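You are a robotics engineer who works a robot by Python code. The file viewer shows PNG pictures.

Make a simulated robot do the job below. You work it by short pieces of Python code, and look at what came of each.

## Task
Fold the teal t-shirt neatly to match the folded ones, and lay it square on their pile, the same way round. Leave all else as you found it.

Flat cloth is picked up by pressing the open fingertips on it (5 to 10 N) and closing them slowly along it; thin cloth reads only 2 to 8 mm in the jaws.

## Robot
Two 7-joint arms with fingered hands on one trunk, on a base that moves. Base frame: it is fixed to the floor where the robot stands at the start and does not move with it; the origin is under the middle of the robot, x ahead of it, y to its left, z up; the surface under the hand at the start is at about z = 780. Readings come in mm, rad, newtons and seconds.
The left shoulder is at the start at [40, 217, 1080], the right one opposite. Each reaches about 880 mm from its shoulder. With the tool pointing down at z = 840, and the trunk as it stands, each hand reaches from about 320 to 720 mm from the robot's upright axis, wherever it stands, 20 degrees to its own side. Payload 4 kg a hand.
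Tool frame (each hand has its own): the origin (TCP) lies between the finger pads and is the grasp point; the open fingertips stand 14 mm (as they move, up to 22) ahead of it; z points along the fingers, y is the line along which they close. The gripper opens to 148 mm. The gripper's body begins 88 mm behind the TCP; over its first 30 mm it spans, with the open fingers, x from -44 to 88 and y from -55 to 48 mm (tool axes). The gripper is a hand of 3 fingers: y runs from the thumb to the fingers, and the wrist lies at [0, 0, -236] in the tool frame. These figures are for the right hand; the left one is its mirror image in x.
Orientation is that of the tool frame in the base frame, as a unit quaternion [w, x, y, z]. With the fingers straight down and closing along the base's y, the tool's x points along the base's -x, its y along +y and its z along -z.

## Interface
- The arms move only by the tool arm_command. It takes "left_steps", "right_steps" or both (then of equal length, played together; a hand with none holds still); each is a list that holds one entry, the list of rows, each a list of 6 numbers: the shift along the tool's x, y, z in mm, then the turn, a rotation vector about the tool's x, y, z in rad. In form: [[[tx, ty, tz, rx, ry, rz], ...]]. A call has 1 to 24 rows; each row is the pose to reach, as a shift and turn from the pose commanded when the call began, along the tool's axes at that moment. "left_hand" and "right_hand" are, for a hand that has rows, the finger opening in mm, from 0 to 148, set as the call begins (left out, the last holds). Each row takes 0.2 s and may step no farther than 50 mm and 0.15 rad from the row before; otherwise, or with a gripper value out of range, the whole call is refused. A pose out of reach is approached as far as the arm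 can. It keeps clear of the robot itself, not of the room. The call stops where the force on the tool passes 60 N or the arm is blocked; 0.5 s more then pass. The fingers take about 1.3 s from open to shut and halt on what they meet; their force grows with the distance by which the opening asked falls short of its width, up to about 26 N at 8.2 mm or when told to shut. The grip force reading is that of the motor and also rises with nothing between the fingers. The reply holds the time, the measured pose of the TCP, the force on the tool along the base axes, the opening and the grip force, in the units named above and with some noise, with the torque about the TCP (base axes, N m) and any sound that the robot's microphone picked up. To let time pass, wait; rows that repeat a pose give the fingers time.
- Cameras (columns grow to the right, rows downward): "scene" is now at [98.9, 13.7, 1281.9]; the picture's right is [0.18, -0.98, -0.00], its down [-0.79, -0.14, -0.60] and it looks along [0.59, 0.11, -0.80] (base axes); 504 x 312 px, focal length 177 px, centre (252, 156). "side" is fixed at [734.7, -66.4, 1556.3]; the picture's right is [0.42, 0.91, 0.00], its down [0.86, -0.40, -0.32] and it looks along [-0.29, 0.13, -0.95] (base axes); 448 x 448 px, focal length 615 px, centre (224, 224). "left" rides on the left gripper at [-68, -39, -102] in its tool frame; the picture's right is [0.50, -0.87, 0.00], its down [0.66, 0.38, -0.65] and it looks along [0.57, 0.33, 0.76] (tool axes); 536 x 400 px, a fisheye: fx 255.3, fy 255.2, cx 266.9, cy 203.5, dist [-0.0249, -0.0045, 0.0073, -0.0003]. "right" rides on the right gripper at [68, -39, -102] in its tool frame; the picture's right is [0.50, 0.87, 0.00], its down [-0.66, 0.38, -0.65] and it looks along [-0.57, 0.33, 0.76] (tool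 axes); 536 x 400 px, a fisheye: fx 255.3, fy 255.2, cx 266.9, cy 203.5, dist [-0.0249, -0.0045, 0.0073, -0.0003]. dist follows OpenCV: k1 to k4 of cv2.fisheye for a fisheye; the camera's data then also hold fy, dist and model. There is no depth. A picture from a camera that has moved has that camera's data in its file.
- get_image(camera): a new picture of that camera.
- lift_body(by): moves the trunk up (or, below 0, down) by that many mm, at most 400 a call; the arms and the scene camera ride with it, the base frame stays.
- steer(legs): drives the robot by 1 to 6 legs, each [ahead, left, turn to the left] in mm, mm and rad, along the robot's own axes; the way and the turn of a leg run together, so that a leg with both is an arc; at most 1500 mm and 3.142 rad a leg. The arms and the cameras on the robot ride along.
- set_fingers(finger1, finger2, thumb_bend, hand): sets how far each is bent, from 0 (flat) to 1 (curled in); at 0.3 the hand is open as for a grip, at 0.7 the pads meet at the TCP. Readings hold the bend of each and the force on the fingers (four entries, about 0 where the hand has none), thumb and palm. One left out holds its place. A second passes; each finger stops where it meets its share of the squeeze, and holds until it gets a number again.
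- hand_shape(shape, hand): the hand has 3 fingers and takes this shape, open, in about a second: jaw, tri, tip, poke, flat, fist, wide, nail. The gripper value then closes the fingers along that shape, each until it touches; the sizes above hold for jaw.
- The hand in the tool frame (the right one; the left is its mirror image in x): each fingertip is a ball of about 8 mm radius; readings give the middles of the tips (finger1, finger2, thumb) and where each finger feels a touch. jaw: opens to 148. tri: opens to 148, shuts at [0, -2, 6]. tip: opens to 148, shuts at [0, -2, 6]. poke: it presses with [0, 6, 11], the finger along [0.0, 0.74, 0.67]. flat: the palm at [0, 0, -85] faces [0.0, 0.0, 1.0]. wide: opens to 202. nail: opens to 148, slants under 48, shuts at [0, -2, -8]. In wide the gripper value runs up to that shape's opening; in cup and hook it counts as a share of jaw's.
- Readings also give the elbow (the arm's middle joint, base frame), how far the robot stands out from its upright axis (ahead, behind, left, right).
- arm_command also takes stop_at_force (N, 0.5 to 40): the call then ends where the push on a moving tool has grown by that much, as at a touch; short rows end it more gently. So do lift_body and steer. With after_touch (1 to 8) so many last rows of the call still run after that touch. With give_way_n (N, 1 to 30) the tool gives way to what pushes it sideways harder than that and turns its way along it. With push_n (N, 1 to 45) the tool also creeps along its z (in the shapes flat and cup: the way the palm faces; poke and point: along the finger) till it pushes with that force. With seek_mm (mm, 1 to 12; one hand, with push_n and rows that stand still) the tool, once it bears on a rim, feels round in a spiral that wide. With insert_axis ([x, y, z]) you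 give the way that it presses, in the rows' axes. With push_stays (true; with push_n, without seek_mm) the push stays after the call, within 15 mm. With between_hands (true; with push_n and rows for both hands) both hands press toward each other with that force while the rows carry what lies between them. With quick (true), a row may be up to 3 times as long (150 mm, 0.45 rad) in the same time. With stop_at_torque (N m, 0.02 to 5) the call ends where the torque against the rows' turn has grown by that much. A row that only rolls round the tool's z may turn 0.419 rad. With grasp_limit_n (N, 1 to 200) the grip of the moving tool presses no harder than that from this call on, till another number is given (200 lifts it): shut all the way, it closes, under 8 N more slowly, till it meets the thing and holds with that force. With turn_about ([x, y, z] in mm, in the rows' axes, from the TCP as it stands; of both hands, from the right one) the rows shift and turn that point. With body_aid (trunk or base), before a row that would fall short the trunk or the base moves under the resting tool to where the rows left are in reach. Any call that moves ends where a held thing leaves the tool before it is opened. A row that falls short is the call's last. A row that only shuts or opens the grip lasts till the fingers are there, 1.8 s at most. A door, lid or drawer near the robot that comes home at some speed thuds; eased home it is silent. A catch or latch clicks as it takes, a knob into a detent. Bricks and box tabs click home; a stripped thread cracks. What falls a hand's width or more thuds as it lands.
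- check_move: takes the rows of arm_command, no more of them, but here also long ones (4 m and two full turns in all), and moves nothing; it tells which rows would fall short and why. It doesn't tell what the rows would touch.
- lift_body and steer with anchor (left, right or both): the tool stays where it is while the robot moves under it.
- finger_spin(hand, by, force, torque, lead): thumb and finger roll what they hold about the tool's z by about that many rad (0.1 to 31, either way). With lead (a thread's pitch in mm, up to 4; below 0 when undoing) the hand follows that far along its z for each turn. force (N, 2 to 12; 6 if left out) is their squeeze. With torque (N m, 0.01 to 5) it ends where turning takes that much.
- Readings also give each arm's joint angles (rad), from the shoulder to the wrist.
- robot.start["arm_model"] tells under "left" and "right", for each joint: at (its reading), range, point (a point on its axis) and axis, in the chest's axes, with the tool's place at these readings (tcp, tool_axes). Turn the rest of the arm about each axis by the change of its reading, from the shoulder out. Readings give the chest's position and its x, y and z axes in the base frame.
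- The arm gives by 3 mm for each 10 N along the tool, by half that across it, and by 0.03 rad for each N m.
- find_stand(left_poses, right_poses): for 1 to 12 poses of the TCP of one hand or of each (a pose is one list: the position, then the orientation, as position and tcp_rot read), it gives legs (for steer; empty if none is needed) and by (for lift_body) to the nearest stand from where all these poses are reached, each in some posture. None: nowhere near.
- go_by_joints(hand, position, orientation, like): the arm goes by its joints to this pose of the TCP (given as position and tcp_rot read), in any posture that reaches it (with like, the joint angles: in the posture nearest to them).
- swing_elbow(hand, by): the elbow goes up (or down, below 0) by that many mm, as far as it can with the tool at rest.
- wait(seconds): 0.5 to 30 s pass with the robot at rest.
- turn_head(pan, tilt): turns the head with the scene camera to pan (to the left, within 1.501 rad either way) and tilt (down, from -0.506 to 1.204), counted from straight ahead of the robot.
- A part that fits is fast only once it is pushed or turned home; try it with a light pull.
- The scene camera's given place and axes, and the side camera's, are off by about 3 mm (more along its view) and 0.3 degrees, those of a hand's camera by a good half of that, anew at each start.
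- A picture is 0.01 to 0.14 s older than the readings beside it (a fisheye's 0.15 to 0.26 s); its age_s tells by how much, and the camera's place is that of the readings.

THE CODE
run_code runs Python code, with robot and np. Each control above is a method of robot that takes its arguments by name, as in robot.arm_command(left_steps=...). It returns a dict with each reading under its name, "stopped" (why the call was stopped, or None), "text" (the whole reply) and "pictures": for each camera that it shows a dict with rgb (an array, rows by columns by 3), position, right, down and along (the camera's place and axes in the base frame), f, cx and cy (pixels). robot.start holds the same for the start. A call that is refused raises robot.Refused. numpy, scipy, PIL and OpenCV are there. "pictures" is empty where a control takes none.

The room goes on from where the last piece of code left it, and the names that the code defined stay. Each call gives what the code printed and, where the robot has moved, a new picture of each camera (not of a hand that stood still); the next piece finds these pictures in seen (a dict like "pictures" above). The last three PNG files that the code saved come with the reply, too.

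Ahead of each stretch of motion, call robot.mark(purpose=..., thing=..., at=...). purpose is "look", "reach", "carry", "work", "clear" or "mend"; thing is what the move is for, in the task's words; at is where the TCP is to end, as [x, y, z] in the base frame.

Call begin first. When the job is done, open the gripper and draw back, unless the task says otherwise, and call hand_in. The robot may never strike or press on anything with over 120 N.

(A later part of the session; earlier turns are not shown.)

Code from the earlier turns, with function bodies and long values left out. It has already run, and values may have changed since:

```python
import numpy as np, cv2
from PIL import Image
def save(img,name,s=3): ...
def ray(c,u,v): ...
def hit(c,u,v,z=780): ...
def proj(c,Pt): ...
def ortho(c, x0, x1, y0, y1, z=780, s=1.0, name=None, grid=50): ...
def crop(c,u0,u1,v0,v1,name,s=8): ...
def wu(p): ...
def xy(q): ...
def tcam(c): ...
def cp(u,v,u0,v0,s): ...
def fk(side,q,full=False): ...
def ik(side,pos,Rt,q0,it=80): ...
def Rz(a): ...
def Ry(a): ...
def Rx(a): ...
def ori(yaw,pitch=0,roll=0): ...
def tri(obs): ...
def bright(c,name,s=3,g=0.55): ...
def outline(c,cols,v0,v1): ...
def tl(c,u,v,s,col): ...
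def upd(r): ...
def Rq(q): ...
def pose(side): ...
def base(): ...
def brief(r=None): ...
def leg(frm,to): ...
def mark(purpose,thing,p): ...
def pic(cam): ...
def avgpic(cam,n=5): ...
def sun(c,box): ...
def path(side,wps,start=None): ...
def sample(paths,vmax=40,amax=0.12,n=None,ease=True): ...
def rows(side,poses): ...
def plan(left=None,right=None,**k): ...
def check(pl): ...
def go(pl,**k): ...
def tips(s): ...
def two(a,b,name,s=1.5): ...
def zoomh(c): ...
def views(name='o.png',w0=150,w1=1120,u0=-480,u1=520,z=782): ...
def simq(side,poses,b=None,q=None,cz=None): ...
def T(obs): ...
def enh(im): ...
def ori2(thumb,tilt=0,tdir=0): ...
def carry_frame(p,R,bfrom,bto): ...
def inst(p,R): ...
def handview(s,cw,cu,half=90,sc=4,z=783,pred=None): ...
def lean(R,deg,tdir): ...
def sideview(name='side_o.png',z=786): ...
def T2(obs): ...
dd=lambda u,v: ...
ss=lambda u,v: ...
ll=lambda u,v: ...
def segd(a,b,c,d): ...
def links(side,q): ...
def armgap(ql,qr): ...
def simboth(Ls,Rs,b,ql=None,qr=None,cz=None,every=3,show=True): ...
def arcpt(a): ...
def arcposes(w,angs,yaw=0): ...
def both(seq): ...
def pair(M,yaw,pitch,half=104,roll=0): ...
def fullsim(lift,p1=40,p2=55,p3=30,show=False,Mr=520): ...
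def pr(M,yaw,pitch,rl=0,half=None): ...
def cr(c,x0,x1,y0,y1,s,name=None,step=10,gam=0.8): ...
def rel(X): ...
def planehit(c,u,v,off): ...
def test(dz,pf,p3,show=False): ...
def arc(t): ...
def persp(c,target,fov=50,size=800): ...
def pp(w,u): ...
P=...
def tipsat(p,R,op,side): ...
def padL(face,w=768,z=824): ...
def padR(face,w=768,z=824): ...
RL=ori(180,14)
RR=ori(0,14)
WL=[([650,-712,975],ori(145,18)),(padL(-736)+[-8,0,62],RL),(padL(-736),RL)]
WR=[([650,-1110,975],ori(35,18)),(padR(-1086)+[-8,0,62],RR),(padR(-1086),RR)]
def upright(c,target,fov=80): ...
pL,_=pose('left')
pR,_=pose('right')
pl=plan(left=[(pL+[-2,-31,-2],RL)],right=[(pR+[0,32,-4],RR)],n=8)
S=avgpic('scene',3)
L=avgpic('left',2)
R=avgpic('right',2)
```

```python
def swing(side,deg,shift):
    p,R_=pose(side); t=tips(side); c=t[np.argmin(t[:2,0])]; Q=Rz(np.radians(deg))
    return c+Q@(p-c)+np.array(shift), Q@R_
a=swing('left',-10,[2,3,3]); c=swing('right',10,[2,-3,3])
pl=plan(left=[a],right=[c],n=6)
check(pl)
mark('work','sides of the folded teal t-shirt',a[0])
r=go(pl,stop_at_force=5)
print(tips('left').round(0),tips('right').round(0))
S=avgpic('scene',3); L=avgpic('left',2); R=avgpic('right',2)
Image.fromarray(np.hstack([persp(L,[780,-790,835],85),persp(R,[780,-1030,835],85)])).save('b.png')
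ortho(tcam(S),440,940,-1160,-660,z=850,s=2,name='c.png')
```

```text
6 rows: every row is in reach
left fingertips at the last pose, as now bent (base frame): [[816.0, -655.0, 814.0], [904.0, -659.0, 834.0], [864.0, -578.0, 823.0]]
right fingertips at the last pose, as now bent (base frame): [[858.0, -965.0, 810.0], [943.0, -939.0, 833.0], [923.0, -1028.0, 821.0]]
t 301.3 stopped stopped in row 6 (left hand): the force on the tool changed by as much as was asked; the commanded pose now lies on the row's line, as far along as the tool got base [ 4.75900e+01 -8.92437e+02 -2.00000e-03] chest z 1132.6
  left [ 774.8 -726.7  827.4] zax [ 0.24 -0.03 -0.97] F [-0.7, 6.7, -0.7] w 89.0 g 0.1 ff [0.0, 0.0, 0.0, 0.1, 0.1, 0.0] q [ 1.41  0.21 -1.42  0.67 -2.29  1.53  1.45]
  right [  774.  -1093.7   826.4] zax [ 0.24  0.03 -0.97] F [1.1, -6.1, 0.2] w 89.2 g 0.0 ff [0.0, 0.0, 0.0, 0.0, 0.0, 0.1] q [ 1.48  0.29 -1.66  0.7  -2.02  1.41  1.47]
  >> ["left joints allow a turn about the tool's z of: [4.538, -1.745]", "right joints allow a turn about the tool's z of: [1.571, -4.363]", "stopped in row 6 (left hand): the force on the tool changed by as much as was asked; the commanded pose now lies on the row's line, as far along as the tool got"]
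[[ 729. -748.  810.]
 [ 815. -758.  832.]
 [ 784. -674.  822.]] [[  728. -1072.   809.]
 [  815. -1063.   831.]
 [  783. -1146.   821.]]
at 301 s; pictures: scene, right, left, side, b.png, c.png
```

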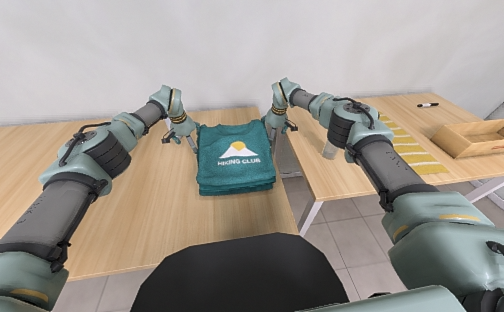

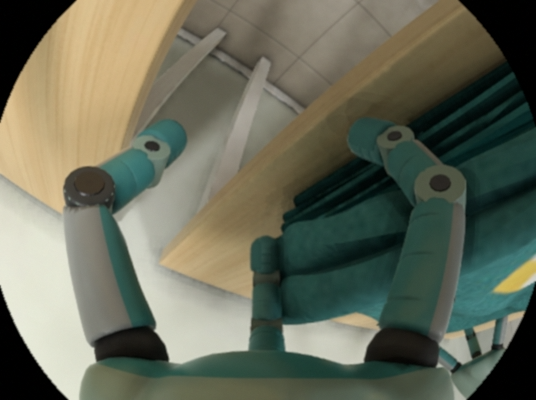

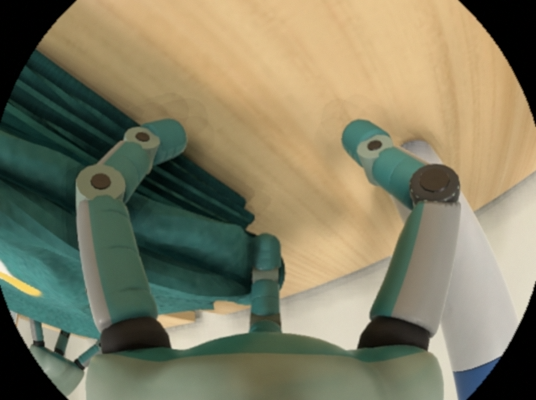

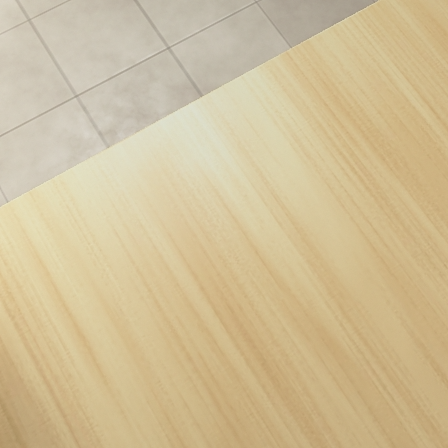

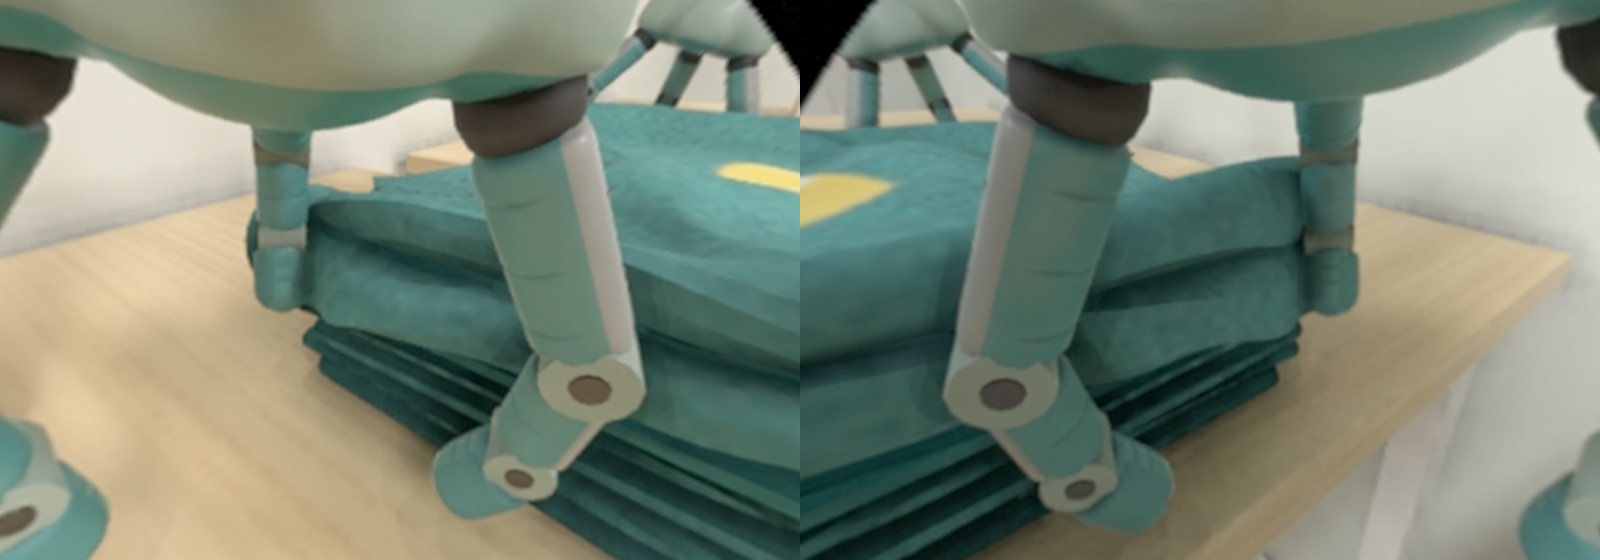

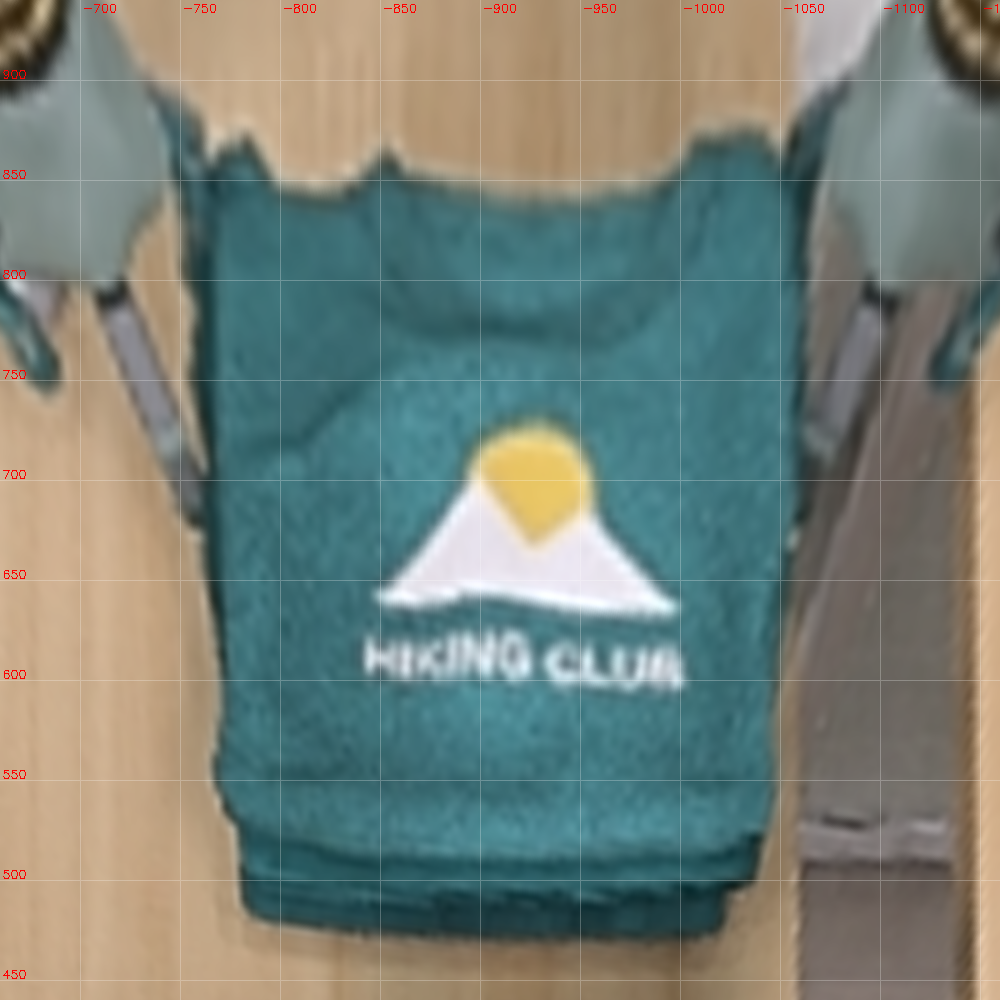

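```python
pL,QL=pose('left'); pR,QR=pose('right')
pl=plan(left=[(pL+[-4,28,3],QL)],right=[(pR+[-4,-28,3],QR)],n=5)
mark('clear','folded teal t-shirt',pL+[-4,28,3])
r=go(pl)
print(tips('left').round(0),tips('right').round(0))
S=avgpic('scene',6); L=avgpic('left',2); R=avgpic('right',2)
Image.fromarray(np.hstack([persp(L,[780,-790,835],85),persp(R,[780,-1030,835],85)])).save('b.png')
im=ortho(tcam(S),440,940,-1160,-660,z=850,s=2)
cv2.polylines(im,[np.array([pp(*p) for p in P])],True,(255,0,0),1)
Image.fromarray(im).save('a.png')
```

```text
t 303.8 stopped None base [ 4.75900e+01 -8.92437e+02 -2.00000e-03] chest z 1132.6
  left [ 767.9 -703.   830.1] zax [ 0.23 -0.03 -0.97] F [-0.4, 0.8, 1.1] w 90.7 g 0.1 ff [0.1, 0.0, 0.0, 0.0, 0.1, 0.1] q [ 1.41  0.29 -1.42  0.75 -2.28  1.54  1.44]
  right [  769.9 -1119.5   828.9] zax [ 0.24  0.03 -0.97] F [0.3, 0.3, -0.1] w 90.8 g 0.2 ff [0.1, 0.0, 0.0, 0.0, 0.0, 0.1] q [ 1.48  0.35 -1.66  0.75 -2.01  1.41  1.44]
  >> ["left joints allow a turn about the tool's z of: [4.538, -1.745]", "right joints allow a turn about the tool's z of: [1.571, -4.363]"]
[[ 721. -724.  813.]
 [ 809. -736.  835.]
 [ 777. -651.  825.]] [[  723. -1098.   811.]
 [  812. -1086.   834.]
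 [  779. -1172.   824.]]
at 304 s; pictures: scene, right, left, side, b.png, a.png
```

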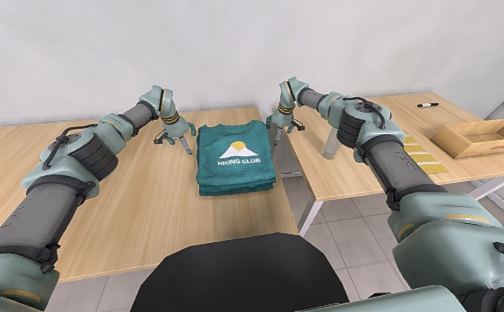

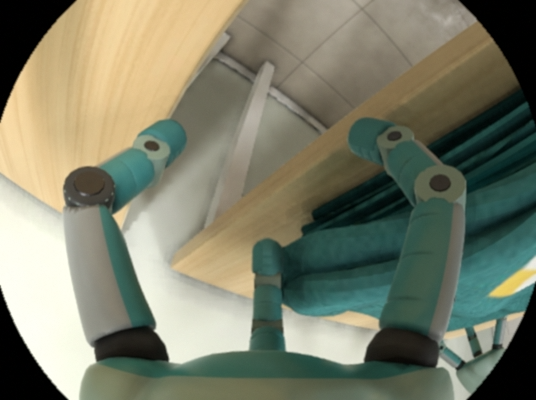

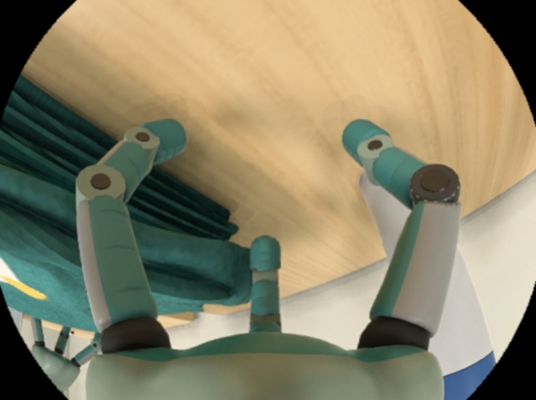

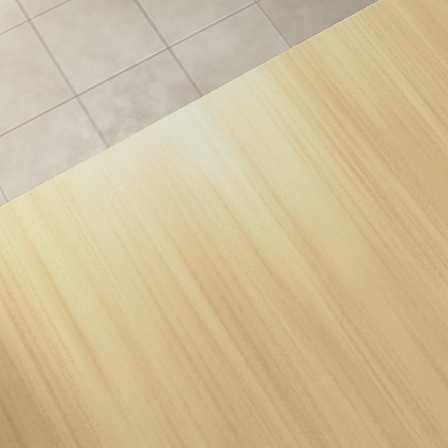

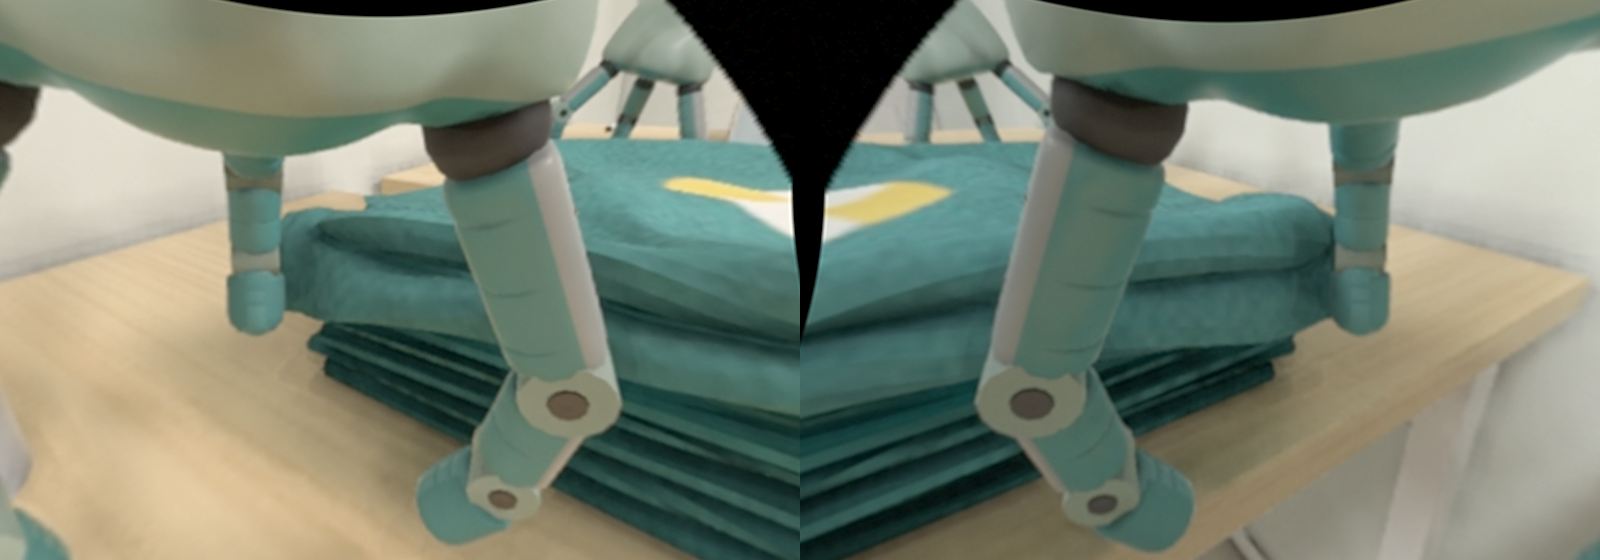

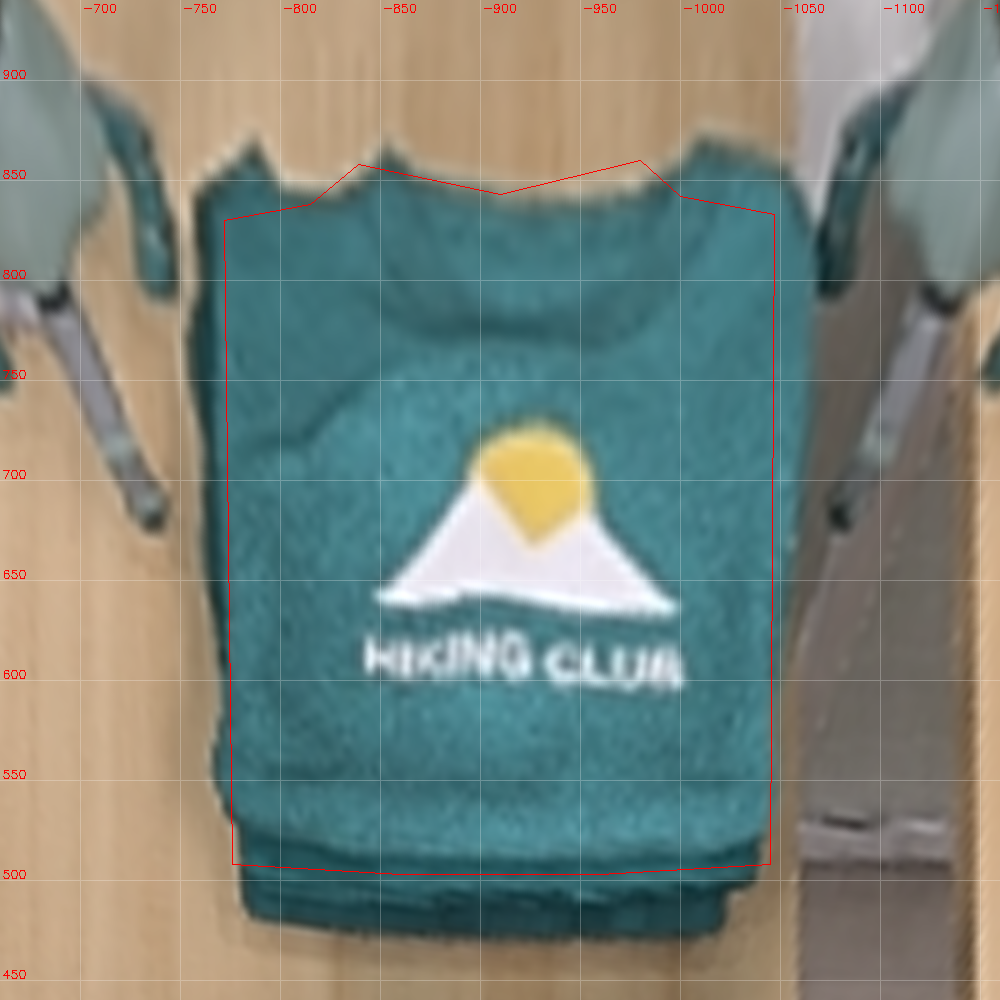

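```python
pL,QL=pose('left'); pR,QR=pose('right')
WL=[(pL+[-14,8,30],QL),([700,-692,945],QL),([500,-690,1030],QL)]
WR=[(pR+[-14,-8,30],QR),([700,-1126,945],QR),([500,-1120,1030],QR)]
pl=plan(left=WL,right=WR,vmax=36); check(pl)
mark('clear','folded teal t-shirt',WL[-1][0])
r=go(pl)
S=avgpic('scene',6); L=avgpic('left',2); R=avgpic('right',2)
im=ortho(tcam(S),440,940,-1160,-660,z=852,s=2)
cv2.polylines(im,[np.array([pp(*p) for p in P])],True,(255,0,0),1)
Image.fromarray(im).save('a.png')
save(S['rgb'],'b.png',2.5)
Image.fromarray(np.hstack([persp(L,[680,-880,840],60),persp(R,[680,-940,840],60)])).save('c.png')
print('can',wu(hit(S,177,135,780)).round(0))
```

```text
12 rows: every row is in reach
left fingertips at the last pose, as now bent (base frame): [[541.0, -647.0, 1013.0], [630.0, -648.0, 1035.0], [586.0, -568.0, 1024.0]]
right fingertips at the last pose, as now bent (base frame): [[590.0, -1031.0, 1013.0], [676.0, -1007.0, 1035.0], [655.0, -1096.0, 1024.0]]
t 307.5 stopped None base [ 4.75900e+01 -8.92437e+02 -2.00000e-03] chest z 1132.8
  left [ 500.4 -690.8 1032.5] zax [ 0.23 -0.03 -0.97] F [-0.5, 0.1, 0.1] w 90.7 g 0.1 ff [0.0, 0.0, 0.0, 0.1, 0.0, 0.1] q [ 1.76  0.83 -1.35  2.13 -2.22  2.12  2.  ]
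  right [  499.1 -1117.3  1030.9] zax [ 0.24  0.03 -0.97] F [0.4, 0.5, 0.7] w 90.7 g 0.0 ff [0.1, 0.1, 0.0, 0.1, 0.1, 0.1] q [ 1.95  0.91 -1.6   2.13 -2.06  1.89  2.05]
  >> ["left joints allow a turn about the tool's z of: [5.236, -1.396]", "right joints allow a turn about the tool's z of: [1.571, -5.061]"]
can [ 896. -636.  780.]
at 308 s; pictures: scene, right, left, side, a.png, b.png, c.png
```

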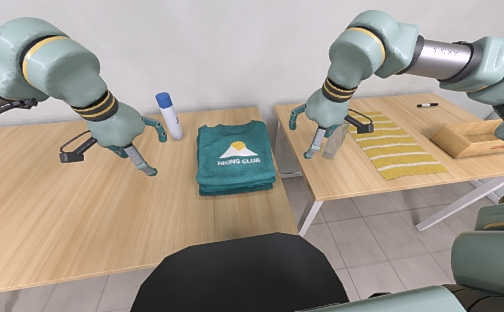

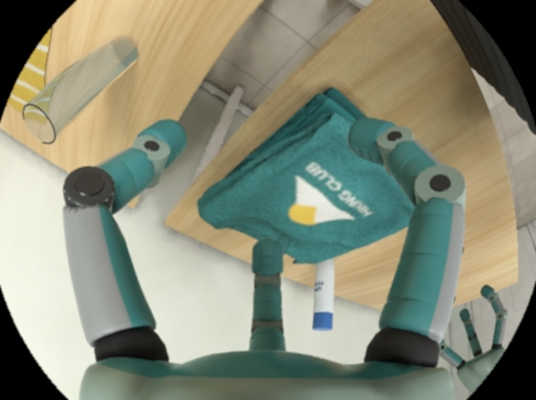

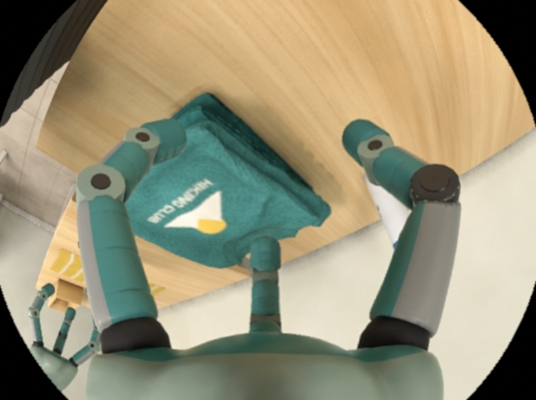

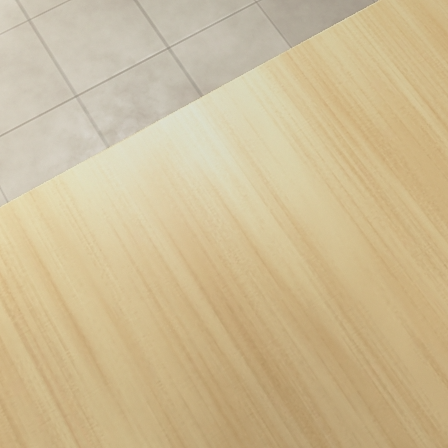

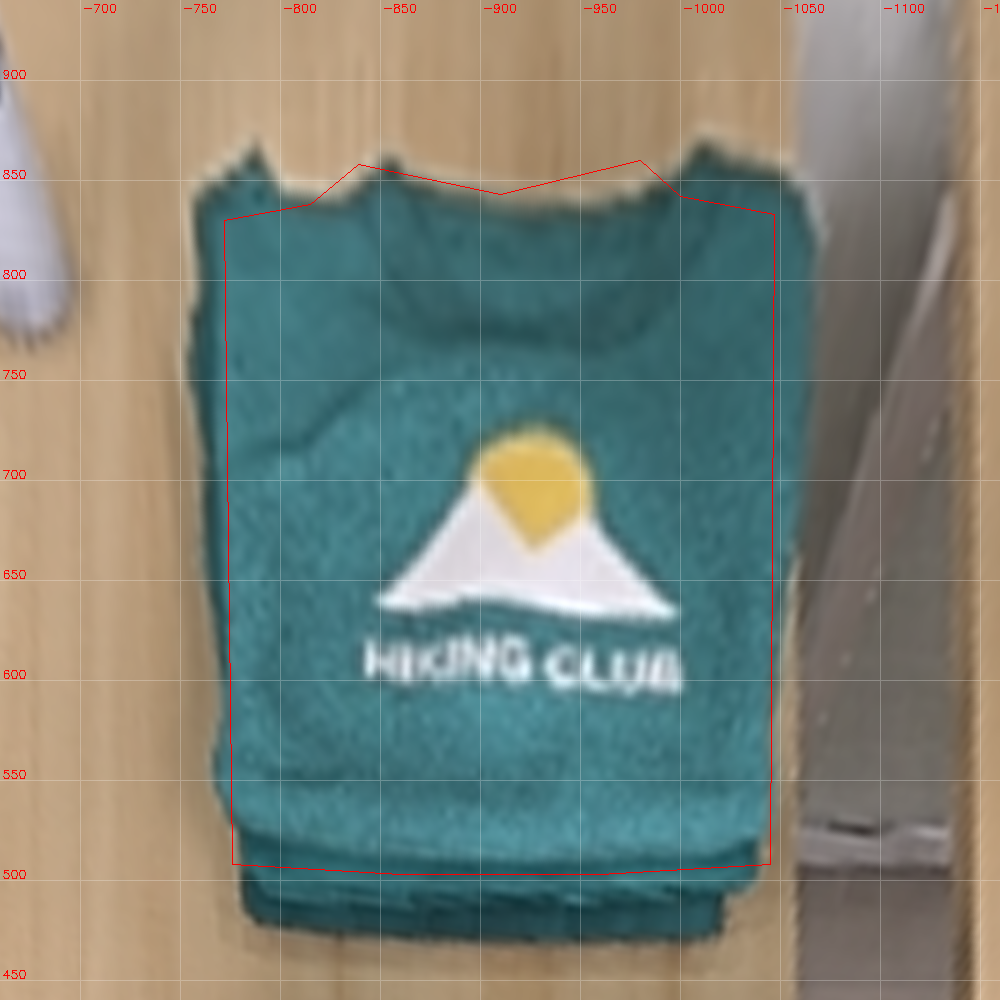

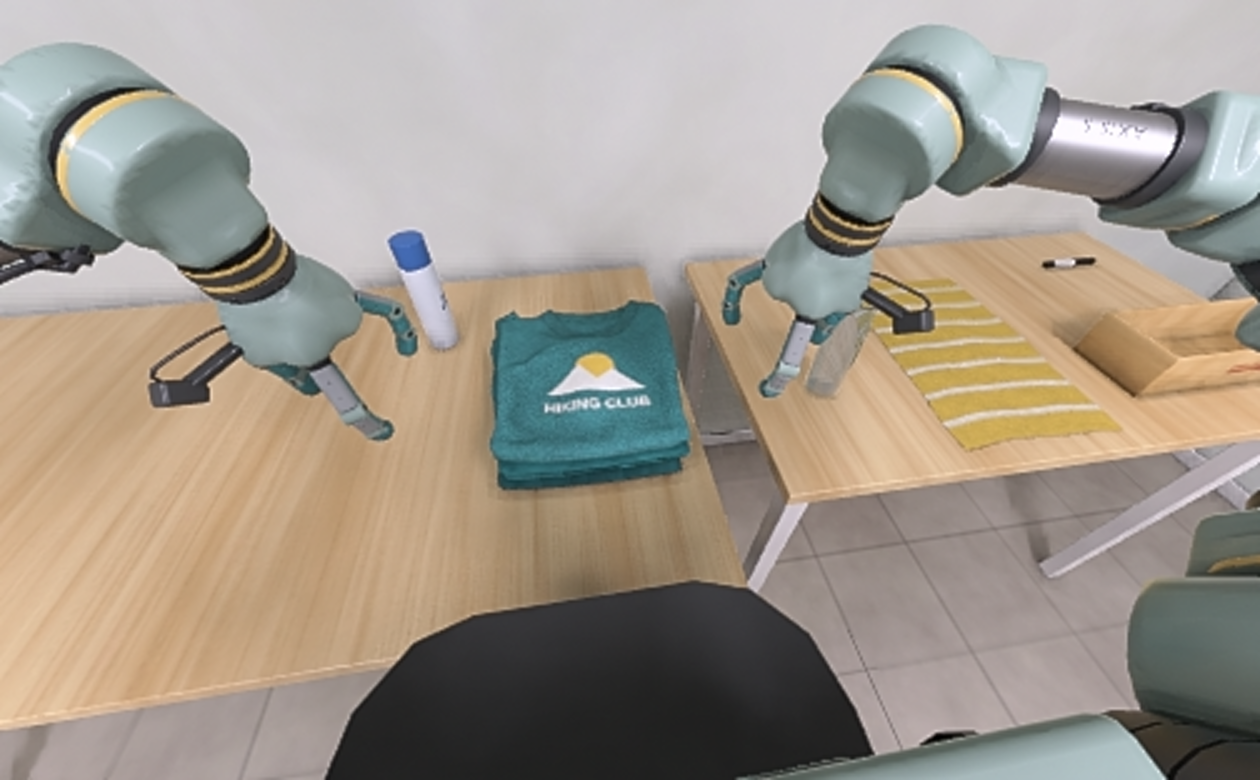

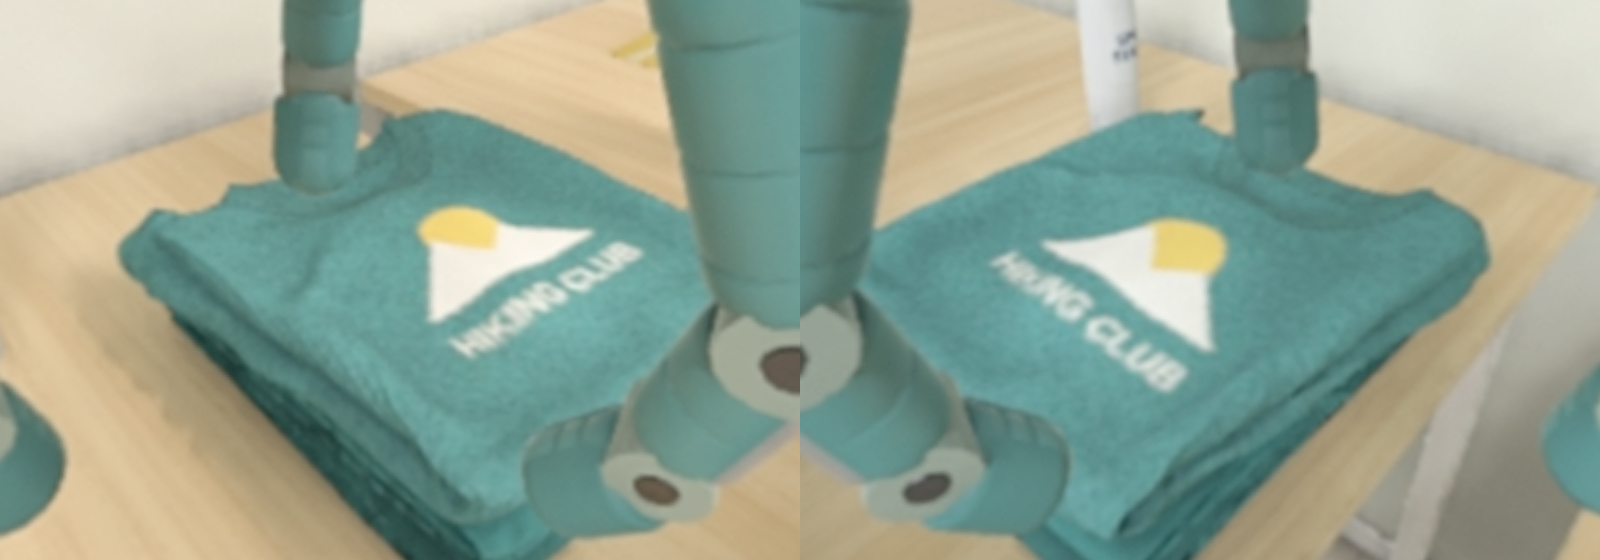

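Request:
hand_in()

```text
Handed in.
```

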